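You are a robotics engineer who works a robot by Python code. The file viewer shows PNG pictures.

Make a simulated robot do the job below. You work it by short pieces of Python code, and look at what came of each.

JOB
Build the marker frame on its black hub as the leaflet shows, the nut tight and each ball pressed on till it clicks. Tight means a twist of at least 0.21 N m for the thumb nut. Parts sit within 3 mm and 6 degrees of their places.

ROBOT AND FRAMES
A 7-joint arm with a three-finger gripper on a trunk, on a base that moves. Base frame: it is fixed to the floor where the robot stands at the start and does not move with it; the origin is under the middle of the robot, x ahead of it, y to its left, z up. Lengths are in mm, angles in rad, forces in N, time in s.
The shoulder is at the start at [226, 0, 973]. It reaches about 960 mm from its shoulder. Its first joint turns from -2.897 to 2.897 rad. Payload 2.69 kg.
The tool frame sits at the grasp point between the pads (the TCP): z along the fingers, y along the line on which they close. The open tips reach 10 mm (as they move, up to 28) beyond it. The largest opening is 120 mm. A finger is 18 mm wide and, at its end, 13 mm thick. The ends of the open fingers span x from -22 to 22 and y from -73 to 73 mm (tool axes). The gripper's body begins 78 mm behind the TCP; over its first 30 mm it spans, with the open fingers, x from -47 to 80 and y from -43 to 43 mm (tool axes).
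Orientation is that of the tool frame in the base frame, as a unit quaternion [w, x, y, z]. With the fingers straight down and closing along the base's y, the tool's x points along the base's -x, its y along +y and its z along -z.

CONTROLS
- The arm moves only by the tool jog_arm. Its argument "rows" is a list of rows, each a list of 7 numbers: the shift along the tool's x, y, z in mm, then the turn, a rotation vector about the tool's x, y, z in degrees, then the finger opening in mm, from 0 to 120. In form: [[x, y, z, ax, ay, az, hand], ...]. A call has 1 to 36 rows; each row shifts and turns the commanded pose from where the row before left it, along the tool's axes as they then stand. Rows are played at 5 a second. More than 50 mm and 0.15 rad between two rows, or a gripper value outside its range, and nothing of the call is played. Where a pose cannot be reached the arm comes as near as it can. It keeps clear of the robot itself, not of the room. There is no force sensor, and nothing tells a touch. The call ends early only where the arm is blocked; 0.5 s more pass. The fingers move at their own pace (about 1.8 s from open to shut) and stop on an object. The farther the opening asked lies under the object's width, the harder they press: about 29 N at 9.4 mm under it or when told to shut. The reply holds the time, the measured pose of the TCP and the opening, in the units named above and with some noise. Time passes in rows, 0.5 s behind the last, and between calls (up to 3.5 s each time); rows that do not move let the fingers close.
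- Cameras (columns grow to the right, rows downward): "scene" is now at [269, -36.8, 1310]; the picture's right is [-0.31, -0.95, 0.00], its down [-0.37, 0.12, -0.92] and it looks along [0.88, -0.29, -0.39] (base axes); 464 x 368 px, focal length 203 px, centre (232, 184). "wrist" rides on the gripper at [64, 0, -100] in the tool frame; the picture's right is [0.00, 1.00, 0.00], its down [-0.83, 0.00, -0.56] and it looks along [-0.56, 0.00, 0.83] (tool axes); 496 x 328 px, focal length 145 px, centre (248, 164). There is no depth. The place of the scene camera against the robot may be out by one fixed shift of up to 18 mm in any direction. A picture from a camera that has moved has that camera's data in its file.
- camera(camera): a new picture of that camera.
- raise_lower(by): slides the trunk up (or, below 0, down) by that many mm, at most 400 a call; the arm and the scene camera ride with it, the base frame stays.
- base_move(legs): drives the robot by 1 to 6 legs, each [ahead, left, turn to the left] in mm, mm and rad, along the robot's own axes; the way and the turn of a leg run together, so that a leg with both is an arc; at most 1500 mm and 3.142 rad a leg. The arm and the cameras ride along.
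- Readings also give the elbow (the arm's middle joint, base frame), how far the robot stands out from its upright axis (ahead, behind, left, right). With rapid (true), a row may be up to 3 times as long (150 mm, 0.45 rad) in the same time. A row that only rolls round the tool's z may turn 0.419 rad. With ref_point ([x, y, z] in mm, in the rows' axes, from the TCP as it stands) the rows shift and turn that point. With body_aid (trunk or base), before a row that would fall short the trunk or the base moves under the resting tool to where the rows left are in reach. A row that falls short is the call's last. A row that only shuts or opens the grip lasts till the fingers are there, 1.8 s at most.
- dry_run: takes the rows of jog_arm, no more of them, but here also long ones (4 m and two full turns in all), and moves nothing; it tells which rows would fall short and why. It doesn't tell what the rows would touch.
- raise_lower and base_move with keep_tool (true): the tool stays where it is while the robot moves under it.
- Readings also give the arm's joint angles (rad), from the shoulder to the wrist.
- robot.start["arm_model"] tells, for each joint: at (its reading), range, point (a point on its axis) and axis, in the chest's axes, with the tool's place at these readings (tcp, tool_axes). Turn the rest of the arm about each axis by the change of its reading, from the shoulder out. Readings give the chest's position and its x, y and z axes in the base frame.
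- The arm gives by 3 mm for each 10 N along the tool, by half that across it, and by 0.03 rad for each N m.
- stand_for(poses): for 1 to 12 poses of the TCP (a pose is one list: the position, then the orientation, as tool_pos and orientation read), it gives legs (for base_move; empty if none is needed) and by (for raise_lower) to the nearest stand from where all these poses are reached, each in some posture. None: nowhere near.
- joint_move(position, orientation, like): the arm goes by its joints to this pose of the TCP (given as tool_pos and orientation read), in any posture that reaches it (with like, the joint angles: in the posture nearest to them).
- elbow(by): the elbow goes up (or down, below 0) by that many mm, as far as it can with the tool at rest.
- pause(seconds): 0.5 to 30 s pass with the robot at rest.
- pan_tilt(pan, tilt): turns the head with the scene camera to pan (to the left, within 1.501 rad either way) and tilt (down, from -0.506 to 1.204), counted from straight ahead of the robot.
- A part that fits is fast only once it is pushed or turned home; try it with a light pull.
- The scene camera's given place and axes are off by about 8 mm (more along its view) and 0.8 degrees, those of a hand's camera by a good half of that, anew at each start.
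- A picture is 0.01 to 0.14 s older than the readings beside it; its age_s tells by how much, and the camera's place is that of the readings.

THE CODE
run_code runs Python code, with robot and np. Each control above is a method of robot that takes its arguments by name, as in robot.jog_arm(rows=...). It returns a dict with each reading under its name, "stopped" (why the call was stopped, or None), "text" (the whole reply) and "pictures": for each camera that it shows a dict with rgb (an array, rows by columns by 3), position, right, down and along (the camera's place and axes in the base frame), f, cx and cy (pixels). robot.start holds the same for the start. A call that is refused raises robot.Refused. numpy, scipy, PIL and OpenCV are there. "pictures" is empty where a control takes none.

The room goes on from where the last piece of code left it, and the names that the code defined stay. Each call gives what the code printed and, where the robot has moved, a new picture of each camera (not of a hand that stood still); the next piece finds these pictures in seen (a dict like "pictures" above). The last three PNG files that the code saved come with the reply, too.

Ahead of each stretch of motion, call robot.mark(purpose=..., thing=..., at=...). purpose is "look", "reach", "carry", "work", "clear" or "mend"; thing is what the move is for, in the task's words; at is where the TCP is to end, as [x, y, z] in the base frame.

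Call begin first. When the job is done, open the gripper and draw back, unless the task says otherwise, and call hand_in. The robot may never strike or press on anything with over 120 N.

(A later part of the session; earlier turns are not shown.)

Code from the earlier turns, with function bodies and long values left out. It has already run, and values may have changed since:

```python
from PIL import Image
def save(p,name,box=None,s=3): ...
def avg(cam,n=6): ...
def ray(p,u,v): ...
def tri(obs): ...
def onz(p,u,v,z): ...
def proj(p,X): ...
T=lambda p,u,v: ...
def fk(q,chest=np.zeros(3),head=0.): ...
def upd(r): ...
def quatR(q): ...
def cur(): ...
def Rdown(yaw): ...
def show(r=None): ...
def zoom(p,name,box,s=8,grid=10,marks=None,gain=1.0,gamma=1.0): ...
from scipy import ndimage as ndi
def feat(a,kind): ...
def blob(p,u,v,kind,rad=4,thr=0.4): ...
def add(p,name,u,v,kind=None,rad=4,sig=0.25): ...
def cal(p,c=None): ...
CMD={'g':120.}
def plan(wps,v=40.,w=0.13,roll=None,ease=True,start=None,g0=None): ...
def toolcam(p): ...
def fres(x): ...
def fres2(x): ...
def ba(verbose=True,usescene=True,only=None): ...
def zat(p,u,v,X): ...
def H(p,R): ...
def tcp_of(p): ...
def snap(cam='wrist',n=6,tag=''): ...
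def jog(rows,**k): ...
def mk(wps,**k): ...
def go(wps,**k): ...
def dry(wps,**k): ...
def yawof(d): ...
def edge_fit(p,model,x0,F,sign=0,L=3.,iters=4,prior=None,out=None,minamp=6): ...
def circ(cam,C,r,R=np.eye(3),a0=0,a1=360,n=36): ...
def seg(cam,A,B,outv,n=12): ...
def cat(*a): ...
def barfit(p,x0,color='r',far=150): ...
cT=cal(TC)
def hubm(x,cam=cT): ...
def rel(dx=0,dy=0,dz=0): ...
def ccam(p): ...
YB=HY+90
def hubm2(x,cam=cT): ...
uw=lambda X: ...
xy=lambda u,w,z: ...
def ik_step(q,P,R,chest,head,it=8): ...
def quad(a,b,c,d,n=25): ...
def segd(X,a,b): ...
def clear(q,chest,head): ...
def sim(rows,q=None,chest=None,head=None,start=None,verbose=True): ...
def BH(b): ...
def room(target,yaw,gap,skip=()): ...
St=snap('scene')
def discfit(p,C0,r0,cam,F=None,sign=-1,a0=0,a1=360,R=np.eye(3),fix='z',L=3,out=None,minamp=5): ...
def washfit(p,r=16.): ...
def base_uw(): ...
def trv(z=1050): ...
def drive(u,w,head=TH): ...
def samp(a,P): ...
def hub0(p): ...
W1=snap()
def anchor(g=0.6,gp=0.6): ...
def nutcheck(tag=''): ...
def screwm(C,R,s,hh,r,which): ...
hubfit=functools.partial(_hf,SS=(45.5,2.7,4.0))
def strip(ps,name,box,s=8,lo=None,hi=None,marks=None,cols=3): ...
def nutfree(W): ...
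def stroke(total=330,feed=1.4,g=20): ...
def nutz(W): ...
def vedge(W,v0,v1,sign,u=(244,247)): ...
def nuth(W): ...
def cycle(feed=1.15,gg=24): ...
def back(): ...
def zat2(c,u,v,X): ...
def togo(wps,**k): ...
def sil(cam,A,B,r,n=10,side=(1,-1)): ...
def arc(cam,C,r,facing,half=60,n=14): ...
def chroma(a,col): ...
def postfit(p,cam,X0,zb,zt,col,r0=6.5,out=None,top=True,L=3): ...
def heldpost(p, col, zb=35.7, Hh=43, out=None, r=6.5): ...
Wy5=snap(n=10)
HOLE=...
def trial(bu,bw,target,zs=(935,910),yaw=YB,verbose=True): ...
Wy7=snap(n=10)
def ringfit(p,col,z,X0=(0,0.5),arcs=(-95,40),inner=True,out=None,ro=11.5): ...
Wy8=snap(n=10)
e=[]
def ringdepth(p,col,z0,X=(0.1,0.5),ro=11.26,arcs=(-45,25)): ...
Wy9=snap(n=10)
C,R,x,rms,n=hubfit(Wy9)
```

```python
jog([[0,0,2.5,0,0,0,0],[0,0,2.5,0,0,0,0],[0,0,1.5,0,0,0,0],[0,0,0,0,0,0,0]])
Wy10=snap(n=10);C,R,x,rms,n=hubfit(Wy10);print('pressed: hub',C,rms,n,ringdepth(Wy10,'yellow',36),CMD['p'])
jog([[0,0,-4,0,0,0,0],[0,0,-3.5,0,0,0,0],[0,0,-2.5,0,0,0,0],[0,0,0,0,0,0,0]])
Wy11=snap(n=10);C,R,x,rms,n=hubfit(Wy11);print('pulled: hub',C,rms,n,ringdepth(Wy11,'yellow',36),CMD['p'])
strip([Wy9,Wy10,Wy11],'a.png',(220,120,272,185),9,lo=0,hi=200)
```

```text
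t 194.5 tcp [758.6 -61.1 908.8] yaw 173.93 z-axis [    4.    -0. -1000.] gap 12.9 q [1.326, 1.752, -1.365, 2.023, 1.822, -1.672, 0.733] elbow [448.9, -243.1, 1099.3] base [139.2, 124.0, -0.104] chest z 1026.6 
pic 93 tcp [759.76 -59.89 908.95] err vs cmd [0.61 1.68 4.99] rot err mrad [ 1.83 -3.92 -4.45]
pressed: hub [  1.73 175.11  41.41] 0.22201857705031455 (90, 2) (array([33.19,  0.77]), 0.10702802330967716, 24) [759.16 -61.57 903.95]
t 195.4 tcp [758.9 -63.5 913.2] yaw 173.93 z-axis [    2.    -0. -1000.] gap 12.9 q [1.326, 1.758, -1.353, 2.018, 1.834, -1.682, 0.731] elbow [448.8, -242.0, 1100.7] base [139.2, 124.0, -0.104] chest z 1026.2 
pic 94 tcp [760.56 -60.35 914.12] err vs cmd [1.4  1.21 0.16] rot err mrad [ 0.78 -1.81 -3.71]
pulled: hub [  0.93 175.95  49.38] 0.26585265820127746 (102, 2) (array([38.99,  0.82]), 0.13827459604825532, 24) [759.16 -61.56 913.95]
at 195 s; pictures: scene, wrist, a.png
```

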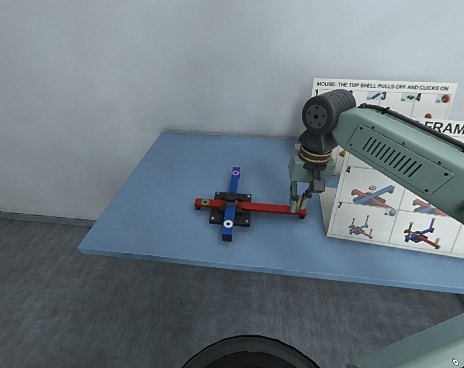

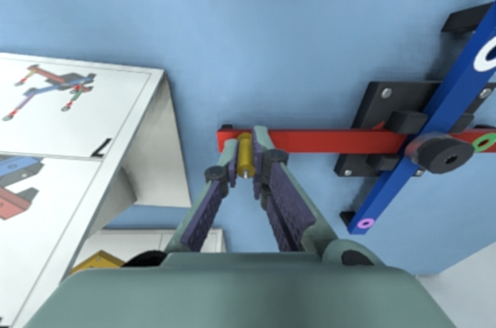

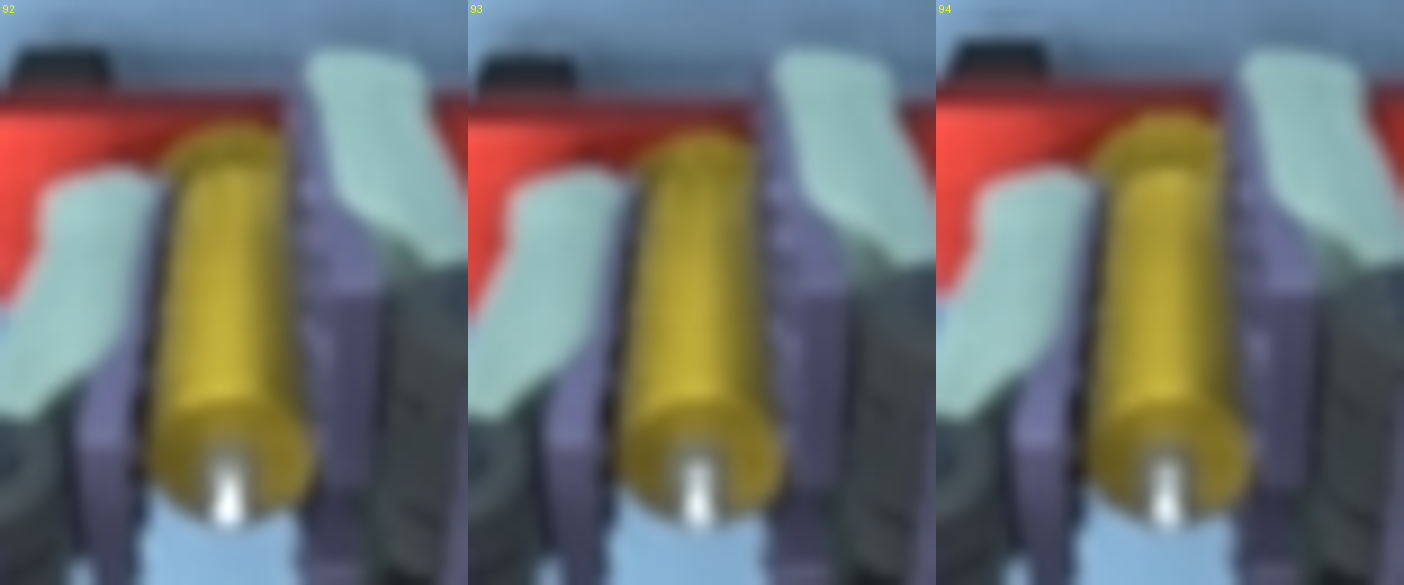

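```python
jog([[0,0,a,0,0,0,0] for a in(3.5,3.5,3,2.5,1.5,0)])
Wy12=snap(n=10);print('pressed',ringdepth(Wy12,'yellow',33),CMD['p'])
jog([[0,0,-a,0,0,0,0] for a in(4,4,2.3,1.2,0)])
Wy13=snap(n=10);print('pulled',ringdepth(Wy13,'yellow',34),CMD['p'])
strip([Wy10,Wy12,Wy13],'a.png',(220,120,272,185),9,lo=0,hi=200)
```

```text
t 196.7 tcp [758.8 -61.1 908.8] yaw 173.93 z-axis [    6.    -2. -1000.] gap 12.9 q [1.328, 1.756, -1.37, 2.025, 1.822, -1.665, 0.731] elbow [448.9, -242.1, 1100.0] base [139.2, 124.0, -0.104] chest z 1026.8 
pic 95 tcp [760.09 -61.21 909.05] err vs cmd [0.93 0.37 9.09] rot err mrad [-1.46 -5.06 -2.7 ]
pressed (array([32.27,  0.57]), 0.19063473743751472, 24) [759.16 -61.58 899.95]
t 197.8 tcp [759.  -60.1 912.1] yaw 173.93 z-axis [    2.    -0. -1000.] gap 12.9 q [1.328, 1.759, -1.36, 2.019, 1.831, -1.676, 0.73] elbow [450.6, -240.8, 1099.6] base [139.2, 124.0, -0.104] chest z 1025.7 
pic 96 tcp [759.71 -59.51 911.72] err vs cmd [0.56 2.06 0.27] rot err mrad [ 1.39 -0.38 -4.04]
pulled (array([36.34,  0.8 ]), 0.16959302756208117, 24) [759.16 -61.57 911.45]
at 198 s; pictures: scene, wrist, a.png
```

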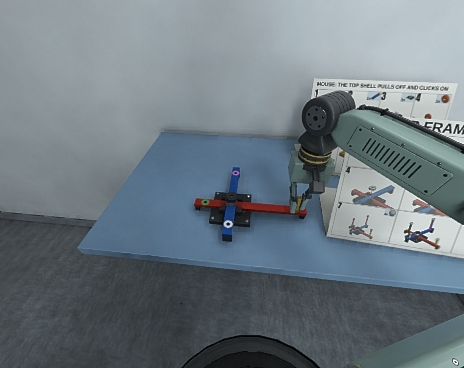

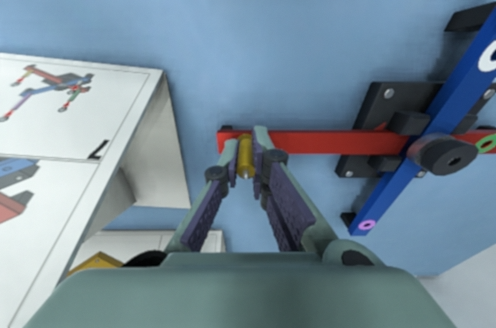

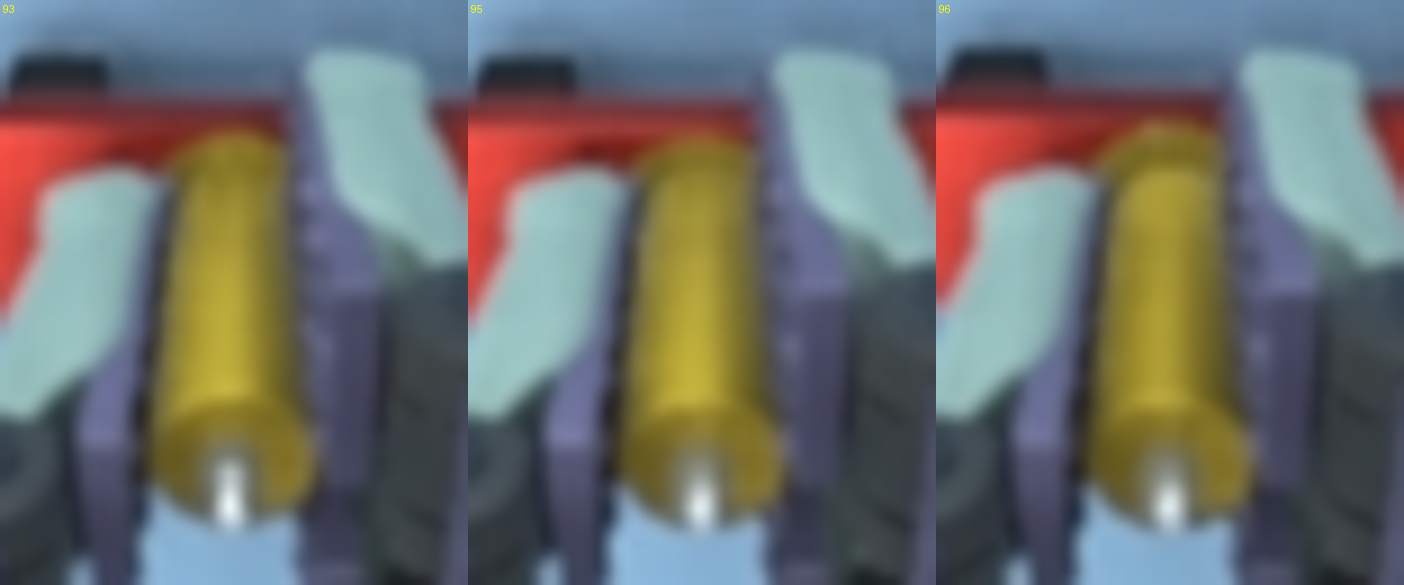

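```python
def rectify(p,cam,corners,size=(900,640),name=None):
    A,B,C_,D=[np.array(c,float) for c in corners];s,t=np.meshgrid(np.linspace(0,1,size[0]),np.linspace(0,1,size[1]))
    X=((1-t)*(1-s))[...,None]*A+((1-t)*s)[...,None]*B+(t*s)[...,None]*C_+(t*(1-s))[...,None]*D
    P=proj(cam,X.reshape(-1,3));a=np.stack([ndi.map_coordinates(p['rgb'][...,k],[P[:,1]-.5,P[:,0]-.5],order=3,mode='constant') for k in range(3)],1).reshape(size[1],size[0],3)
    im=Image.fromarray(np.clip(a,0,255).astype(np.uint8))
    if name: im.save(name)
    return im
LC=[xy(849,-69,1112),xy(813,-484,1112),xy(660,-475,853),xy(700,-58,853)]
rectify(Wy5,ccam(Wy5),LC,(1400,1000),'a.png');rectify(St,cal(St),LC,(1400,1000),'b.png')
```

```text
at 198 s; pictures: a.png, b.png
```

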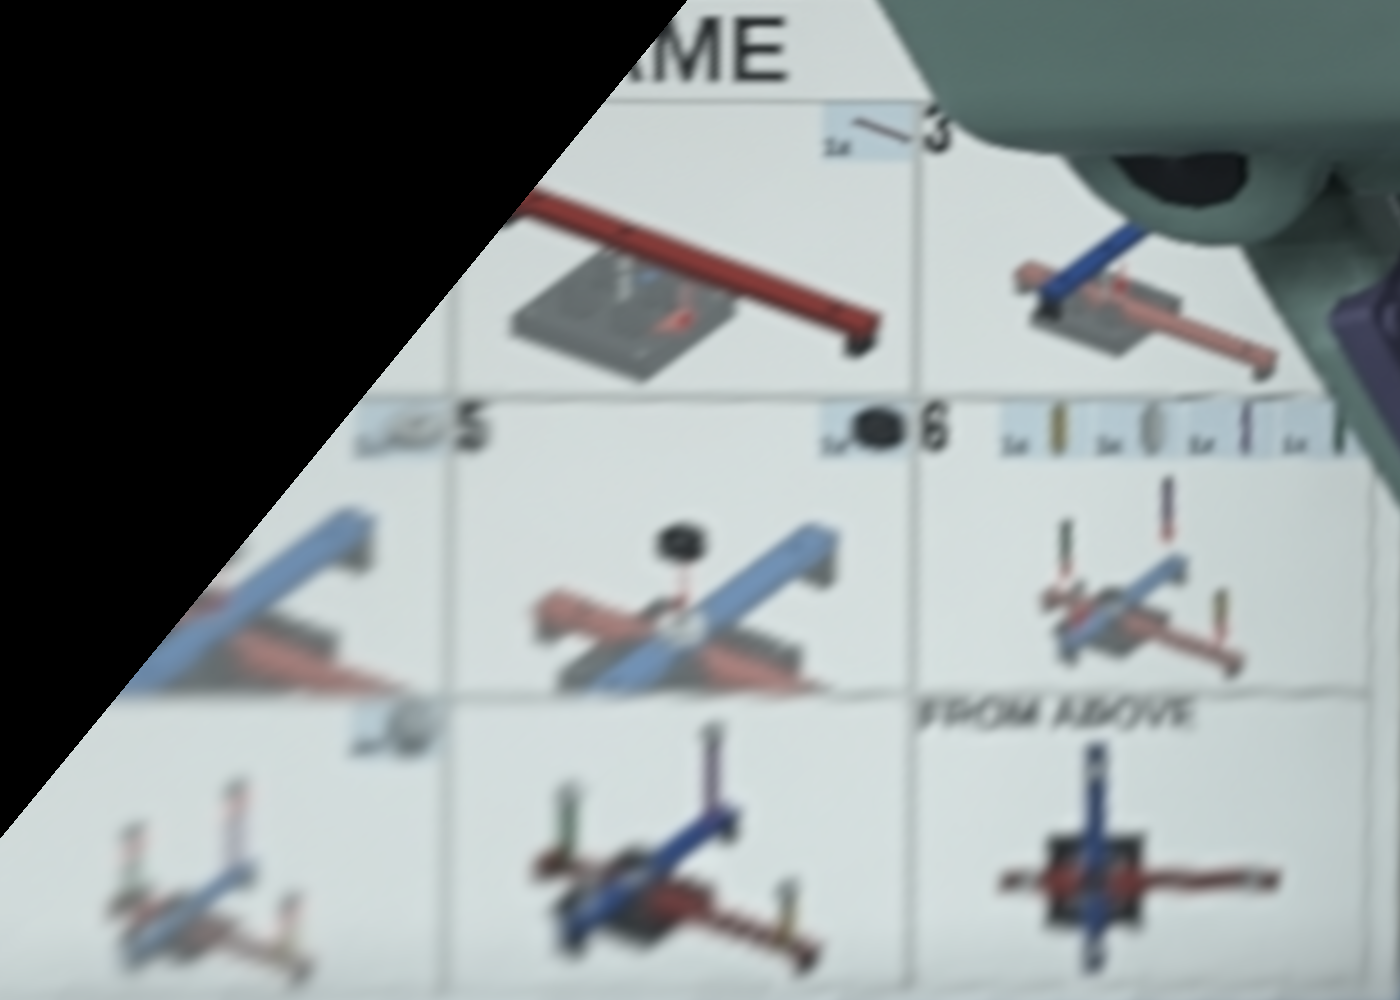

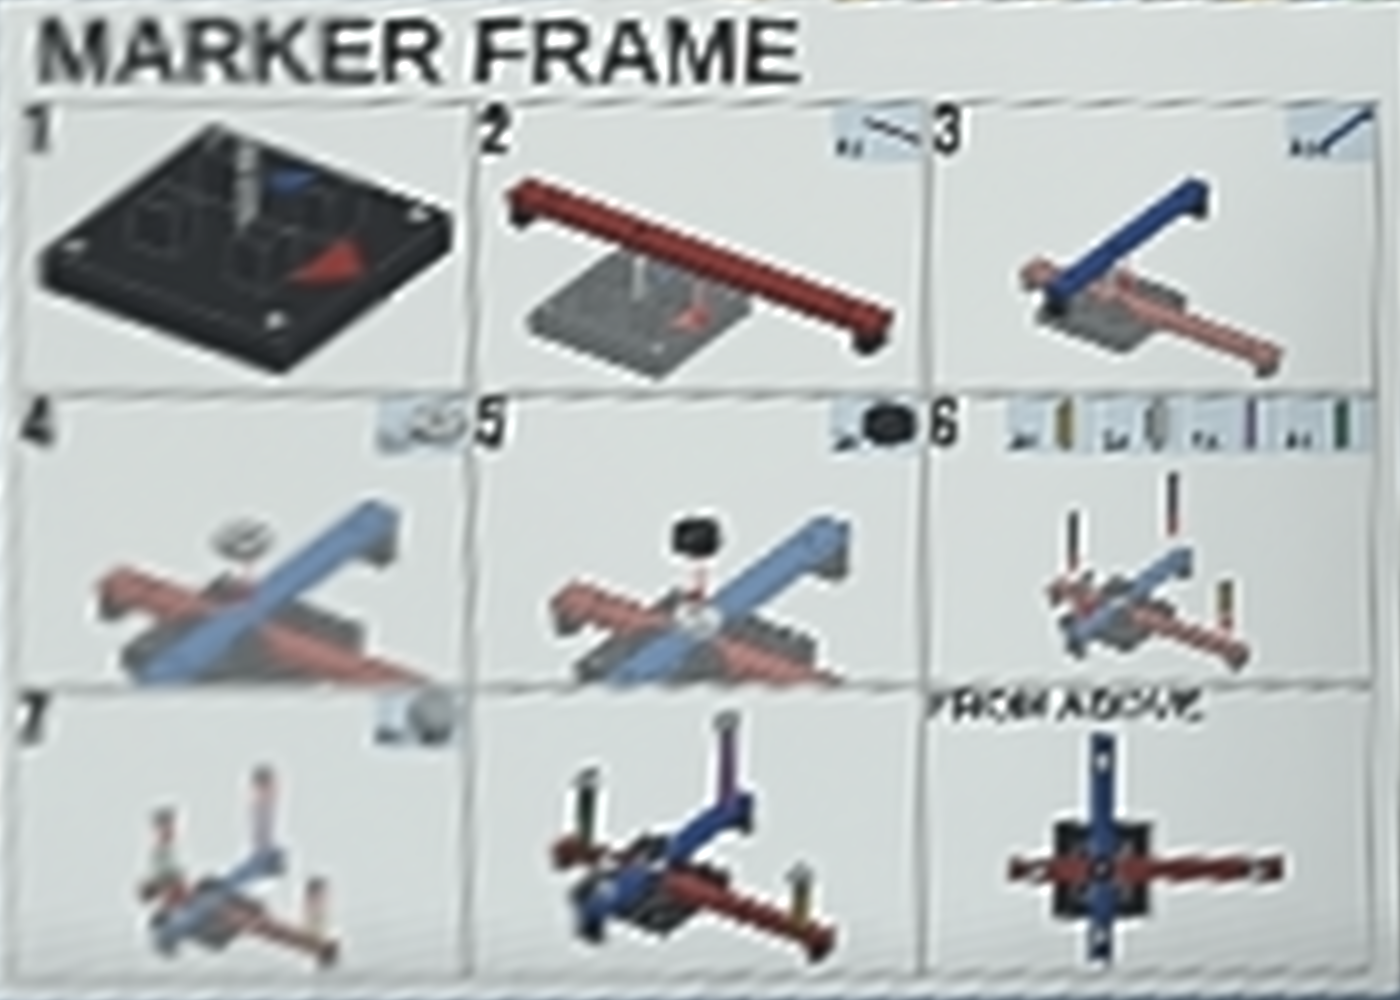

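```python
robot.mark(purpose="work", thing="yellow post", at=[759,-61,909])
jog([[0,0,-a,0,0,0,0] for a in(5,6,4)])
Wy14=snap(n=8);print(ringfit(Wy14,'yellow',CMD['p'][2]-875.0,(0,.5),arcs=(-70,28),inner=False,ro=11.26))
z=CMD['p'][2]
jog([[0,0,a,0,0,0,0] for a in(4,4,3,3,3,3,2.5,2,0)])
Wy15=snap(n=8);print('pressed',ringdepth(Wy15,'yellow',33),CMD['p'])
up=(875.05+32.4+2.0)-CMD['p'][2]
jog([[0,0,-a,0,0,0,0] for a in(up*.4,up*.4,up*.2,0)])
Wy16=snap(n=8);print('pulled',ringdepth(Wy16,'yellow',34),CMD['p'])
strip([Wy14,Wy15,Wy16],'a.png',(220,120,272,185),9,lo=0,hi=200)
```

```text
t 198.7 tcp [760.7 -59.7 927. ] yaw 173.93 z-axis [    2.    -0. -1000.] gap 12.9 q [1.323, 1.775, -1.33, 2.005, 1.855, -1.698, 0.73] elbow [451.4, -244.1, 1107.8] base [139.2, 124.0, -0.104] chest z 1025.8 
pic 97 tcp [760.38 -59.49 927.4 ] err vs cmd [1.23 2.06 0.94] rot err mrad [ 0.87 -3.01 -2.99]
[(array([-0.  , -0.07, 11.26]), 0.04592015570448981, 30)]
t 200.6 tcp [758.6 -61.9 907.8] yaw 173.93 z-axis [    6.    -4. -1000.] gap 12.9 q [1.328, 1.756, -1.368, 2.025, 1.822, -1.667, 0.731] elbow [450.5, -242.2, 1097.6] base [139.2, 124.0, -0.104] chest z 1025.7 
pic 98 tcp [759.87 -61.19 908.36] err vs cmd [0.72 0.39 6.41] rot err mrad [ 0.4  -3.96 -3.74]
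pressed (array([32.81,  0.62]), 0.1953281957291828, 24) [759.16 -61.57 901.95]
t 201.7 tcp [759.2 -61.8 910. ] yaw 173.93 z-axis [    2.    -2. -1000.] gap 12.9 q [1.326, 1.758, -1.361, 2.021, 1.829, -1.674, 0.731] elbow [450.5, -240.6, 1099.4] base [139.2, 124.0, -0.104] chest z 1026.1 
pic 99 tcp [759.41 -60.57 910.39] err vs cmd [0.25 0.99 0.94] rot err mrad [-0.38 -1.22 -2.32]
pulled (array([35.04,  0.77]), 0.09400588597159766, 24) [759.16 -61.57 909.45]
at 202 s; pictures: scene, wrist, a.png
```

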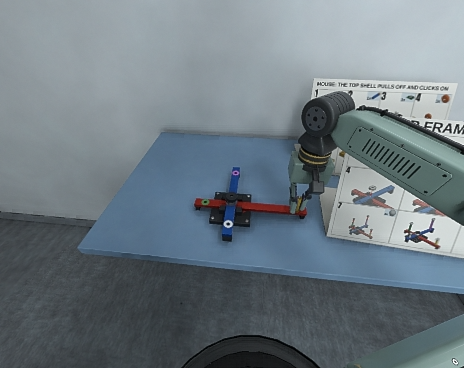

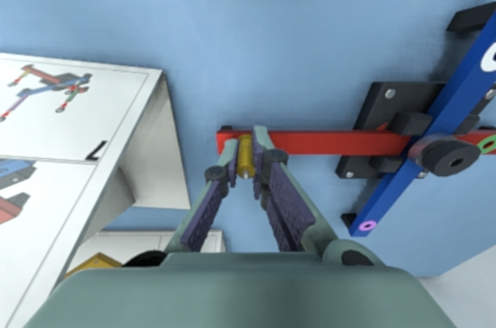

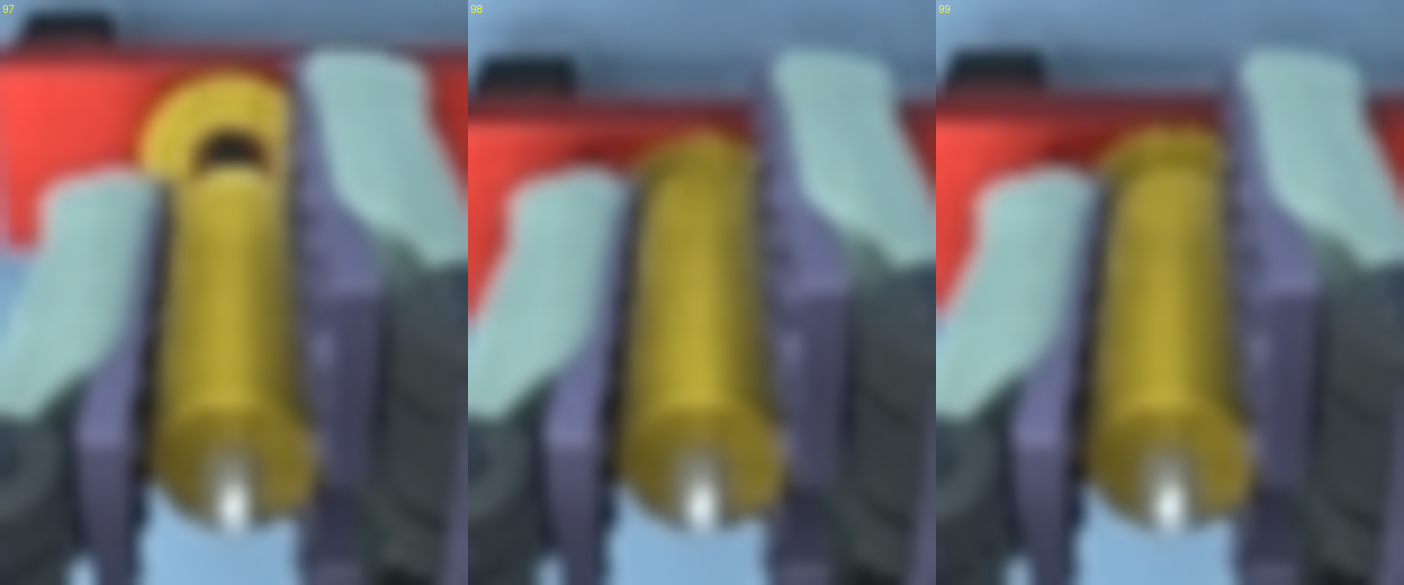

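```python
jog([[0,0,2,0,0,0,0],[0,0,1.5,0,0,0,0],[0,0,0,0,0,0,32]])
Wy17=snap(n=8)
robot.mark(purpose="clear", thing="yellow post", at=trv().tolist())
p0=CMD['p']
togo([(p0+[0,0,30],YB,32),(p0+[-3,4,62],YB,32),(xy(680,130,1030),YB,32),(trv(),YB,32)],v=40)
Sy=snap('scene',n=8);strip([Wy17],'a.png',(210,115,282,190),10,lo=0,hi=200);zoom(Sy,'b.png',(200,160,330,250),8)
```

```text
t 202.8 tcp [758.5 -60.8 906.9] yaw 173.93 z-axis [    0.     0. -1000.] gap 32.3 q [1.328, 1.752, -1.368, 2.025, 1.82, -1.67, 0.731] elbow [451.1, -241.7, 1099.2] base [139.2, 124.0, -0.104] chest z 1026.1 
pic 100 tcp [759.45 -61.74 906.26] err vs cmd [ 0.3  -0.16  0.31] rot err mrad [ 0.29  2.19 -4.3 ]
sim: rows 11 clear 30 fing leaf ikerr 0.0 q [ 1.13  2.15 -0.89  2.28  2.43 -1.62  1.38] elbow uw [ 500.45 -111.7  1241.76]
t 205.6 tcp [ 612.3  174.9 1050.1] yaw 173.93 z-axis [    2.    -2. -1000.] gap 32.3 q [1.004, 2.018, -0.869, 2.278, 2.367, -1.737, 1.513] elbow [529.6, -166.0, 1201.7] base [139.2, 124.0, -0.104] chest z 1028.1
at 206 s; pictures: scene, wrist, a.png, b.png
```

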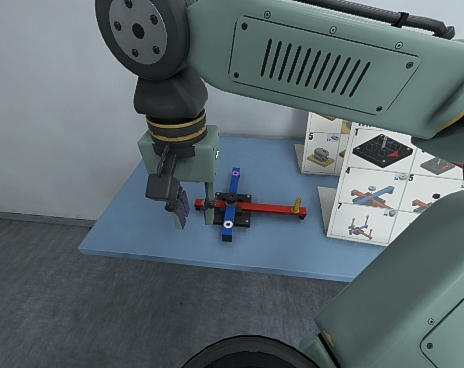

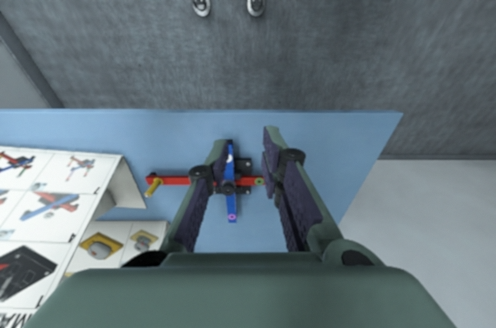

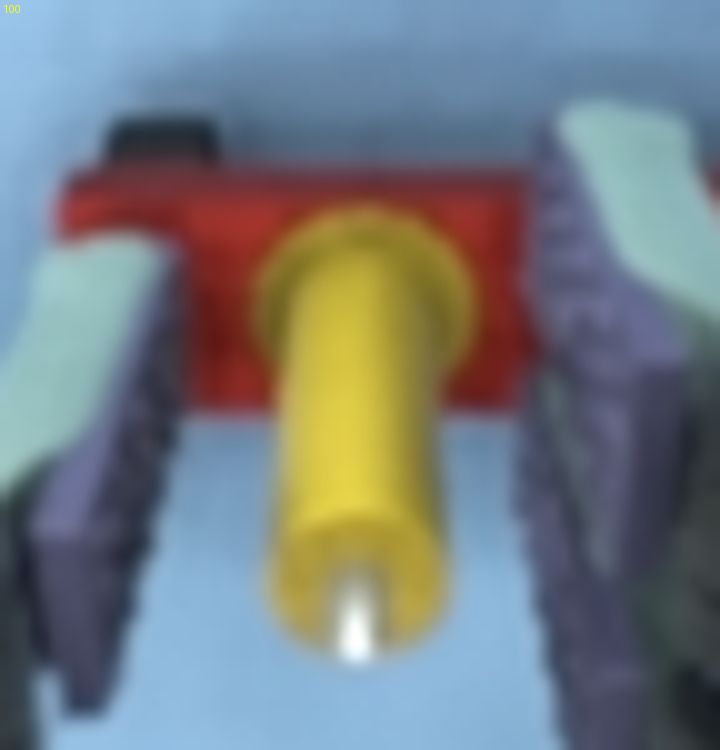

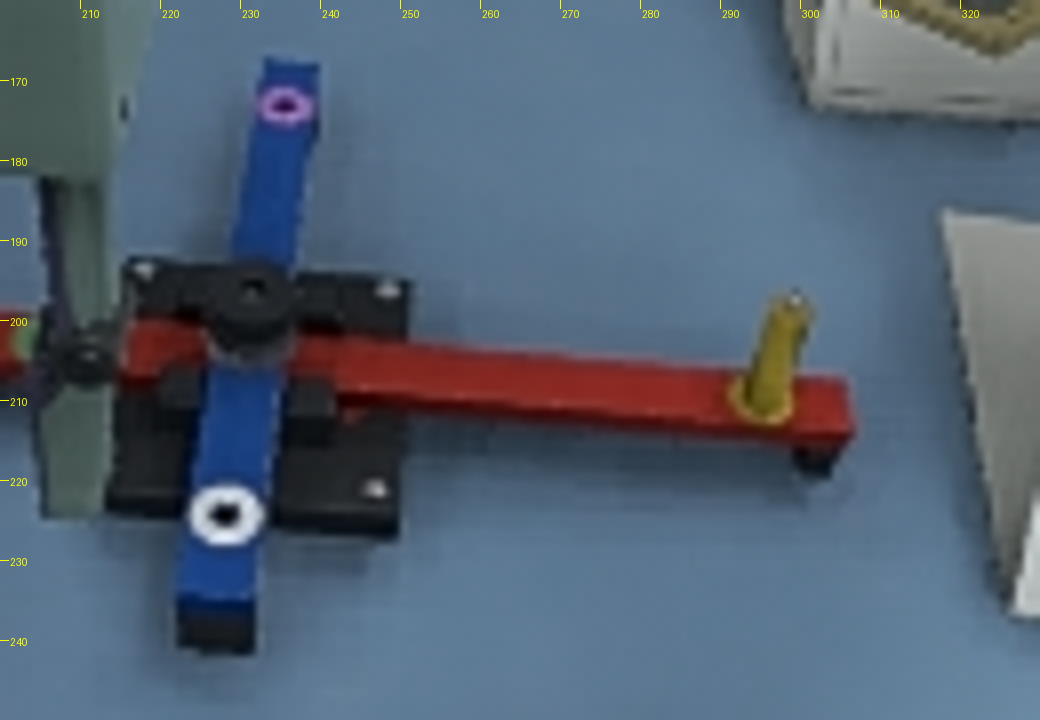

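```python
POST={'yellow':np.array([997.7,-735.0,43]),'white':np.array([1004.2,-681.2,25]),'green':np.array([991.0,-789.0,64]),'purple':np.array([984.0,-843,83])}
def to_post(n,zh):
    robot.mark(purpose="reach", thing=n+" post", at=[*POST[n][:2].tolist(),899])
    drive(198,-650);anchor(.8,.5)
    P=POST[n]*[1,1,0]+[0,0,zh];w=uw(P)[1]
    togo([(xy(720,-585+(w+600)*.2,1047),YB,32),(xy(930,w*.8-600*.2,max(1015,zh+45)),YB,32),(P+[-4,0,20],YB,32),(P,YB,32)],v=42)
    return snap(n=8)
Ww1=to_post('white',940)
c=ccam(Ww1);e=[];print(postfit(Ww1,c,POST['white'],864,889,'white',out=e));print('rack hole',discfit(Ww1,[997.7,-735,864],4,c,sign=1))
zoom(Ww1,'a.png',(180,105,290,175),10,gamma=.9,marks=e)
```

```text
t 211.9 tcp [ 605.7 -615.2 1051.4] yaw 173.93 z-axis [    2.    -2. -1000.] gap 32.3 q [1.004, 2.016, -0.869, 2.278, 2.367, -1.737, 1.511] elbow [524.0, -954.1, 1200.2] base [132.3, -663.8, -0.103] chest z 1028.1 
base uw [ 199.85 -646.68    0.  ] cmd [ 605.7  -615.2  1050.05] cmd yaw 174.07
sim: rows 12 clear 38 fore wallB ikerr 0.0 q [ 0.41  1.79 -1.5   1.02  1.72 -1.74  0.63] elbow uw [ 762.7  -754.99 1108.54]
t 214.9 tcp [1002.  -680.4  940. ] yaw 173.93 z-axis [    0.     0. -1000.] gap 32.3 q [0.414, 1.78, -1.482, 1.028, 1.705, -1.754, 0.639] elbow [678.6, -828.6, 1103.3] base [132.3, -663.4, -0.103] chest z 1027.9 
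pic 102 tcp [1002.61 -680.99  940.22] err vs cmd [-0.49 -0.19  0.23] rot err mrad [-0.8  -0.27 -3.4 ]
(array([1005.42, -681.85,    7.77]), 0.08161804578374204, 34)
rack hole (array([ 997.87, -734.55,    3.96]), 0.03938583314971904, 48)
at 215 s; pictures: scene, wrist, a.png
```

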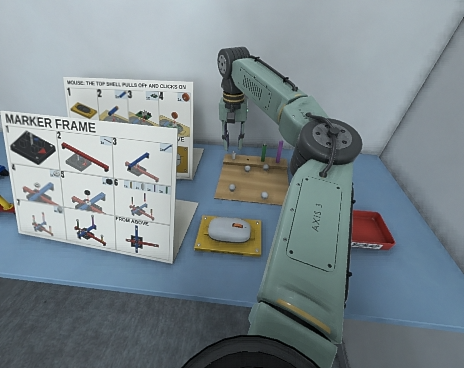

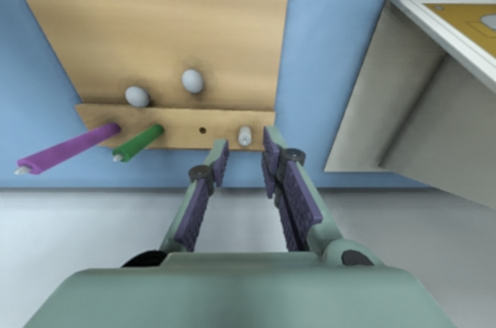

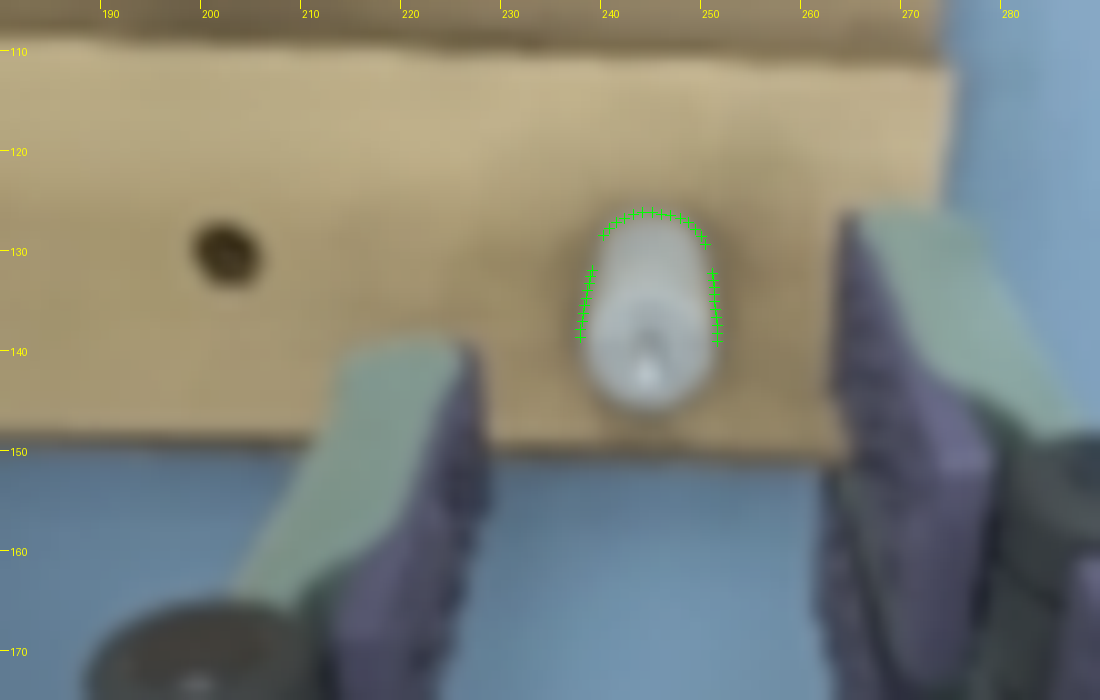

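```python
def pick_post(X,z=899.4,lift=32):
    G=np.array([X[0],X[1],z])-Rdown(YB)[:,1]*0.5
    rows=mk([(G+[0,0,min(20,(CMD['p'][2]-z)*.6)],YB,32),(G,YB,32)],v=18);jog(rows)
    A=snap(n=4)
    return A
Ww2=pick_post([1004.2,-681.8]);print(heldpost(Ww2,'white',33.4))
a=Ww2['rgb'][150,245];print(a)
if a.min()>60 and np.ptp(a)<25:
    jog([[0,0,0,0,0,0,0]]);robot.mark(purpose="carry", thing="white post", at=[701,121,918])
    jog([[0,0,-a,0,0,0,0] for a in(3,6,10,12)]);Ww3=snap(n=8)
    print('rack hole',discfit(Ww3,onz(cT,246.3,133,66.7),4,cT,sign=1),heldpost(Ww3,'white',33.4))
    strip([Ww2,Ww3],'a.png',(220,120,272,190),10,lo=0,hi=220)
```

```text
t 216.1 tcp [1004.1 -682.7  899.3] yaw 173.93 z-axis [    2.    -2. -1000.] gap 32.3 q [0.429, 1.73, -1.518, 1.068, 1.682, -1.693, 0.653] elbow [682.7, -836.9, 1088.1] base [132.3, -663.4, -0.103] chest z 1029.1 
pic 103 tcp [1004.92 -682.23  898.61] err vs cmd [ 0.78  0.07 -0.79] rot err mrad [-1.98 -1.44 -5.36]
(array([1.12, 0.09, 7.47]), 0.0833187920792307, 32)
[144.25 154.   155.5 ]
t 217.0 tcp [1004.1 -682.9  899.3] yaw 173.93 z-axis [    2.    -2. -1000.] gap 13.0 q [0.431, 1.73, -1.518, 1.068, 1.682, -1.693, 0.653] elbow [682.7, -836.9, 1088.1] base [132.3, -663.4, -0.103] chest z 1029.1 
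t 218.3 tcp [1004.6 -682.8  930.4] yaw 173.93 z-axis [    2.    -2. -1000.] gap 13.0 q [0.415, 1.765, -1.485, 1.03, 1.691, -1.742, 0.637] elbow [681.7, -829.8, 1099.2] base [132.3, -663.4, -0.103] chest z 1029.1 
pic 104 tcp [1006.39 -682.94  930.66] err vs cmd [ 2.24 -0.64  0.26] rot err mrad [ 0.14 -0.97 -4.14]
rack hole (array([0.39, 1.  , 4.18]), 0.14935836862178278, 48) (array([5.02, 0.16, 4.4 ]), 0.21479267559457807, 26)
at 218 s; pictures: scene, wrist, a.png
```

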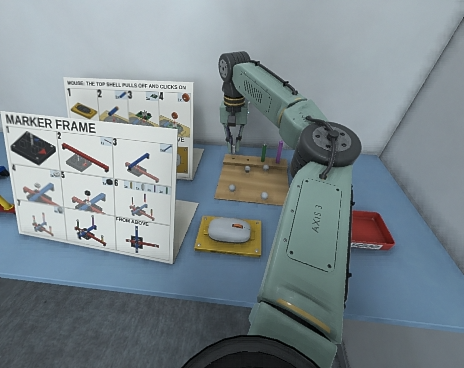

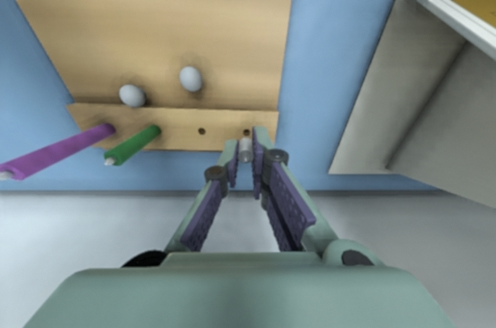

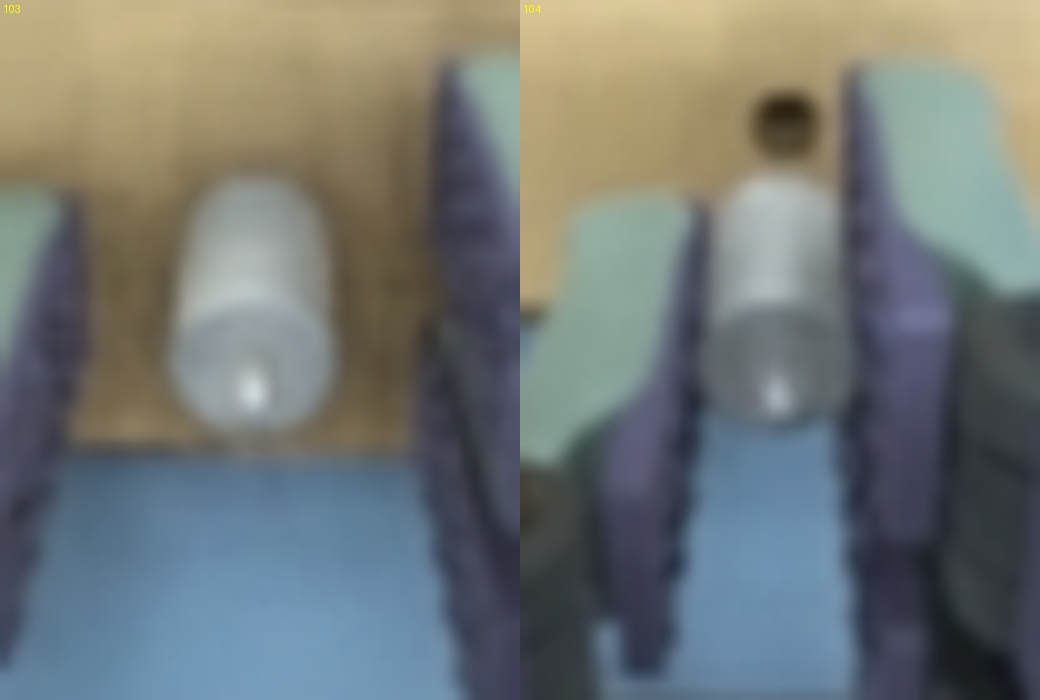

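```python
def leave_board(g=0,yaw=YB,zl=45):
    p0=CMD['p'];u0,w0,_=uw(p0);b=base_uw();wt=b[1]+98
    wps=[(p0+[-6,0,zl],yaw,g)]
    if u0>960: wps.append((xy(u0-150,w0*.75+(-600)*.25,1025),yaw,g))
    wps+=[(xy(735,min(-585,w0*.25+wt*.75),1046),yaw,g),(trv(),yaw,g)]
    togo(wps,v=42)
    drive(133,137);anchor(.8,.5)
def to_hole(n,dz=64,g=0):
    P=HOLE[n]+[1.2,-0.5,dz];p0=CMD['p'];mid=(p0+P)/2;mid[2]=max(1020,P[2]+60)
    d=(p0-P)*[1,1,0];d/=np.linalg.norm(d)
    togo([(mid,YB,g),(P+4*d+[0,0,22],YB,g),(P,YB,g)],v=38)
    return snap(n=10)
leave_board()
Ww4=to_hole('white')
C,R,x,rms,n=hubfit(Ww4);print('hub',C,x,rms,n)
zoom(Ww4,'a.png',(205,105,285,185),12,gamma=.9,grid=5)
```

```text
sim: rows 13 clear 39 fore wallB ikerr 0.0 q [ 0.98  1.99 -0.87  2.28  2.35 -1.75  1.54] elbow uw [ 628.36 -897.11 1197.01]
t 221.3 tcp [ 605.8 -616.1 1049.2] yaw 173.93 z-axis [    2.    -2. -1000.] gap 13.0 q [1.005, 2.016, -0.869, 2.279, 2.365, -1.738, 1.511] elbow [525.4, -956.7, 1200.0] base [132.3, -663.4, -0.103] chest z 1026.9 
t 227.8 tcp [ 619.4  174.  1050.4] yaw 174.04 z-axis [   -0.    -2. -1000.] gap 13.0 q [1.004, 2.016, -0.873, 2.278, 2.363, -1.737, 1.511] elbow [536.5, -167.5, 1201.5] base [144.8, 122.1, -0.096] chest z 1026.4 
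base uw [131.48 136.34   0.  ] cmd [ 619.4  174.  1049.6] cmd yaw 174.41
sim: rows 6 clear 164 elbow leaf ikerr 0.0 q [ 1.05  1.82 -1.19  2.27  2.01 -1.68  1.3 ] elbow uw [ 560.87 -142.11 1128.85]
t 229.5 tcp [701.4 121.1 949.3] yaw 174.04 z-axis [    2.    -2. -1000.] gap 13.0 q [1.044, 1.824, -1.19, 2.271, 2.007, -1.686, 1.306] elbow [543.9, -202.4, 1128.7] base [144.7, 122.1, -0.096] chest z 1026.4 
pic 105 tcp [702.41 119.82 949.37] err vs cmd [ 0.41 -1.23  0.22] rot err mrad [ 0.78 -0.04 -0.5 ]
hub [-73.48   2.92  83.76] [ 0.79  2.41 -0.46  0.43 -0.41  0.38] 0.4474524130317048 (72, 2)
at 229 s; pictures: scene, wrist, a.png
```

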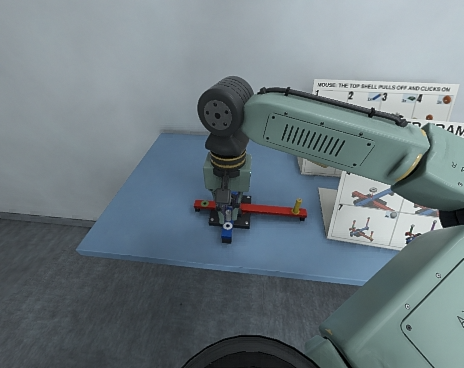

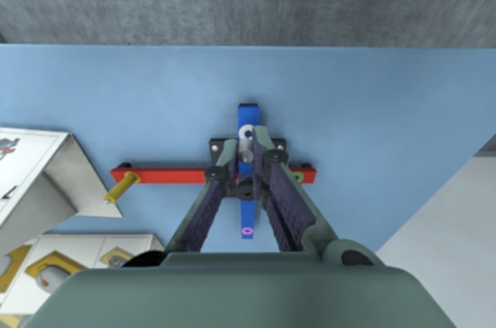

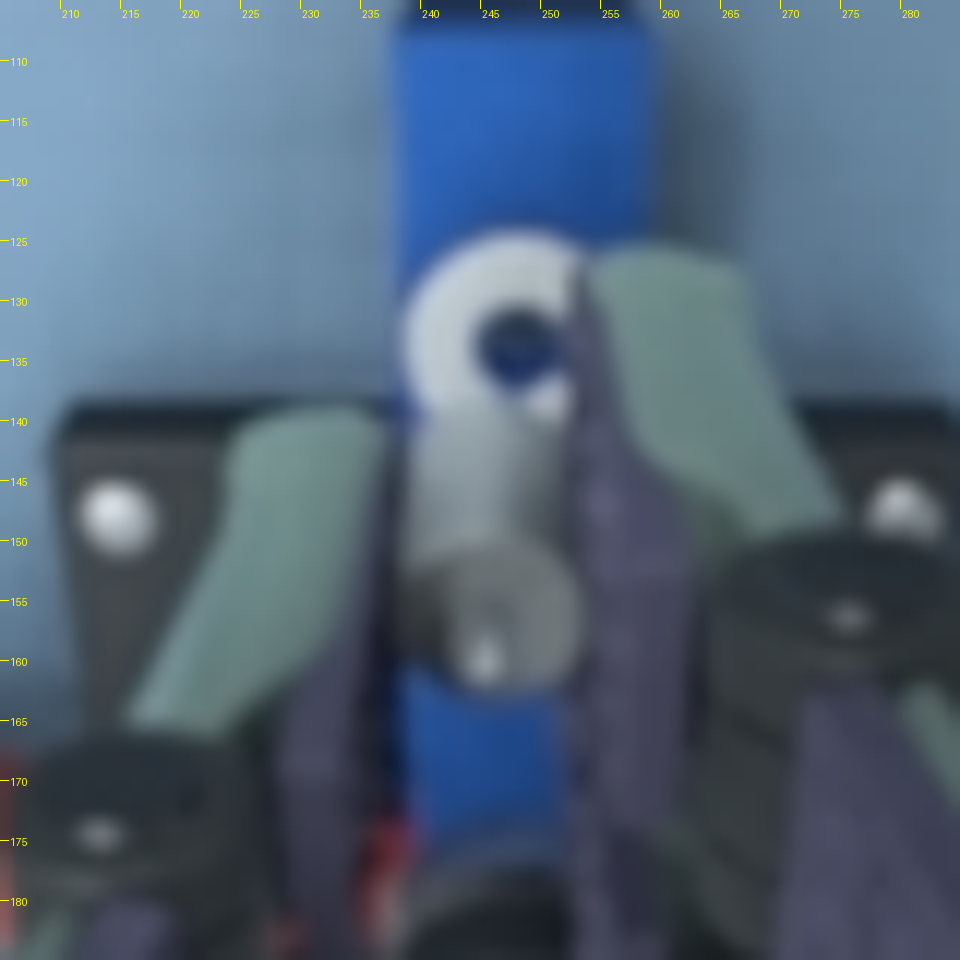

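```python
def align(W,n,zh,tgt,X0,down=16,arcs=(-95,15)):
    r=ringfit(W,n,zh,X0,arcs=arcs,inner=False,ro=11.3)[0];print('ring',r)
    dx,dy=r[0][0]-tgt[0],r[0][1]-tgt[1]
    jog([[dx*.65,dy*.65,down*.35,0,0,0,0],[dx*.35,dy*.35,down*.4,0,0,0,0],[0,0,down*.25,0,0,0,0]])
    W2=snap(n=10);e=[];r=ringfit(W2,n,zh-down,tgt,arcs=(-70,28),inner=False,out=e,ro=11.3)[0];print('ring now',r)
    strip([W2],'a.png',(220,120,272,170),18,lo=0,hi=220,marks=e);return W2,r[0]
Ww5,rr=align(Ww4,'white',64.6,(0.9,0.55),(0.5,3))
```

```text
ring (array([ 0.02,  3.09, 11.3 ]), 0.04464197341660652, 30)
t 230.3 tcp [704.4 122.3 934.1] yaw 174.04 z-axis [    0.     0. -1000.] gap 13.0 q [1.035, 1.806, -1.229, 2.288, 1.972, -1.667, 1.318] elbow [547.3, -199.6, 1121.5] base [144.7, 122.1, -0.096] chest z 1026.4 
pic 106 tcp [704.78 122.26 933.16] err vs cmd [ 1.63 -1.22  0.01] rot err mrad [ 0.77  0.1  -2.98]
ring now (array([ 0.39,  0.4 , 11.3 ]), 0.09358369921424083, 30)
at 230 s; pictures: scene, wrist, a.png
```

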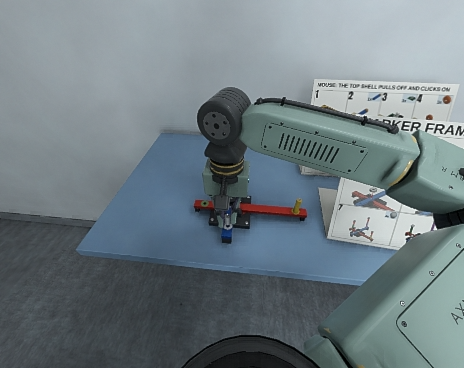

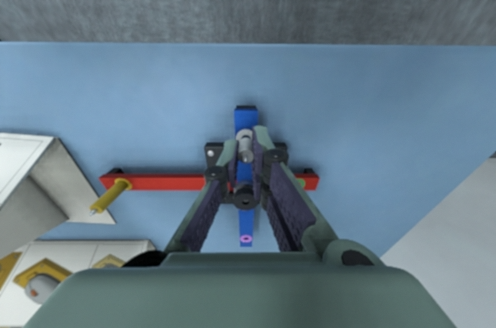

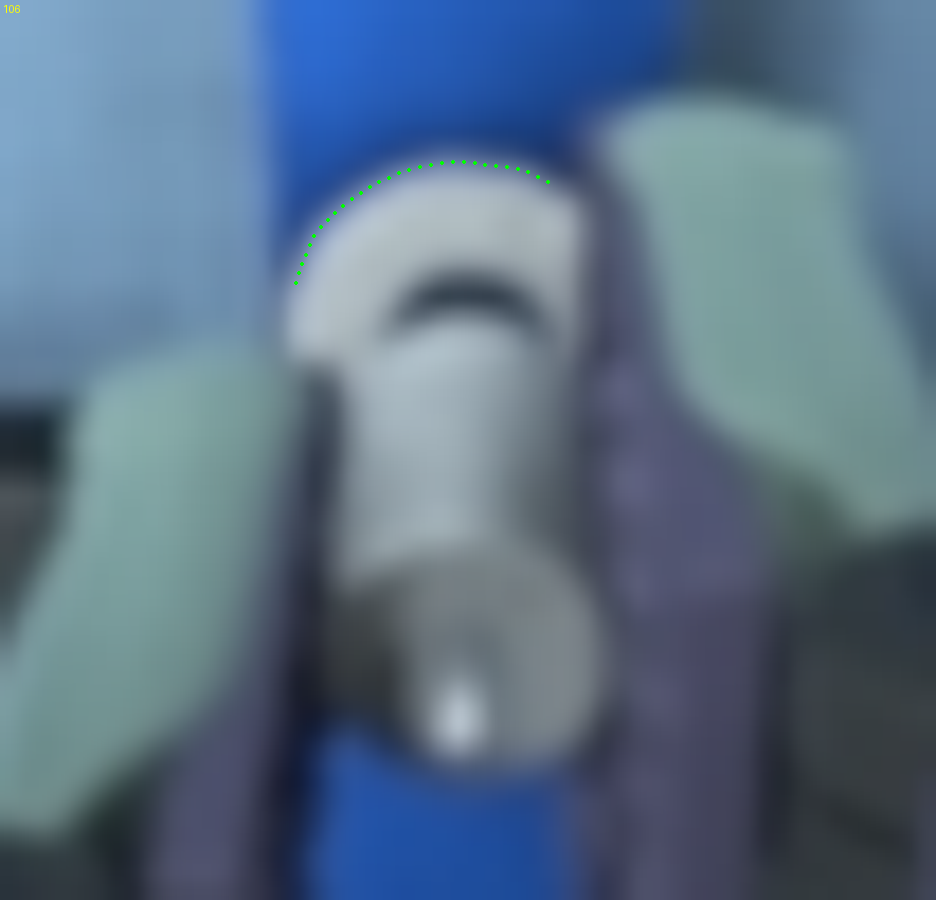

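```python
def insert(n,rr,tgt,zh,press=4.5,zs=33.3):
    robot.mark(purpose="work", thing=n+" post", at=(CMD['p']-[0,0,zh-zs]).tolist())
    d=zh-zs;k=int(np.ceil((d-3)/2.8))
    jog([[rr[0]-tgt[0],rr[1]-tgt[1],3,0,0,0,0]]+[[0,0,(d-3)/k,0,0,0,0]]*k+[[0,0,press*.6,0,0,0,0],[0,0,press*.4,0,0,0,0]])
    W=snap(n=8);r=ringdepth(W,n,zs,X=tgt,ro=11.3);print('ring depth',r);return W,r[0][0]
Ww6,zz=insert('white',rr,(0.6,0.55),48.6)
strip([Ww5,Ww6],'a.png',(220,120,272,175),12,lo=0,hi=220)
```

```text
t 232.1 tcp [702.9 121.7 919.4] yaw 173.93 z-axis [    4.    -4. -1000.] gap 13.0 q [1.038, 1.796, -1.267, 2.306, 1.937, -1.639, 1.318] elbow [547.4, -199.3, 1115.3] base [144.7, 122.1, -0.096] chest z 1026.0 
pic 107 tcp [703.62 122.26 919.46] err vs cmd [ 0.25 -1.02  6.12] rot err mrad [ 2.56 -3.24 -2.6 ]
ring depth (array([34.85,  0.85]), 0.12883115999812314, 24)
at 232 s; pictures: scene, wrist, a.png
```

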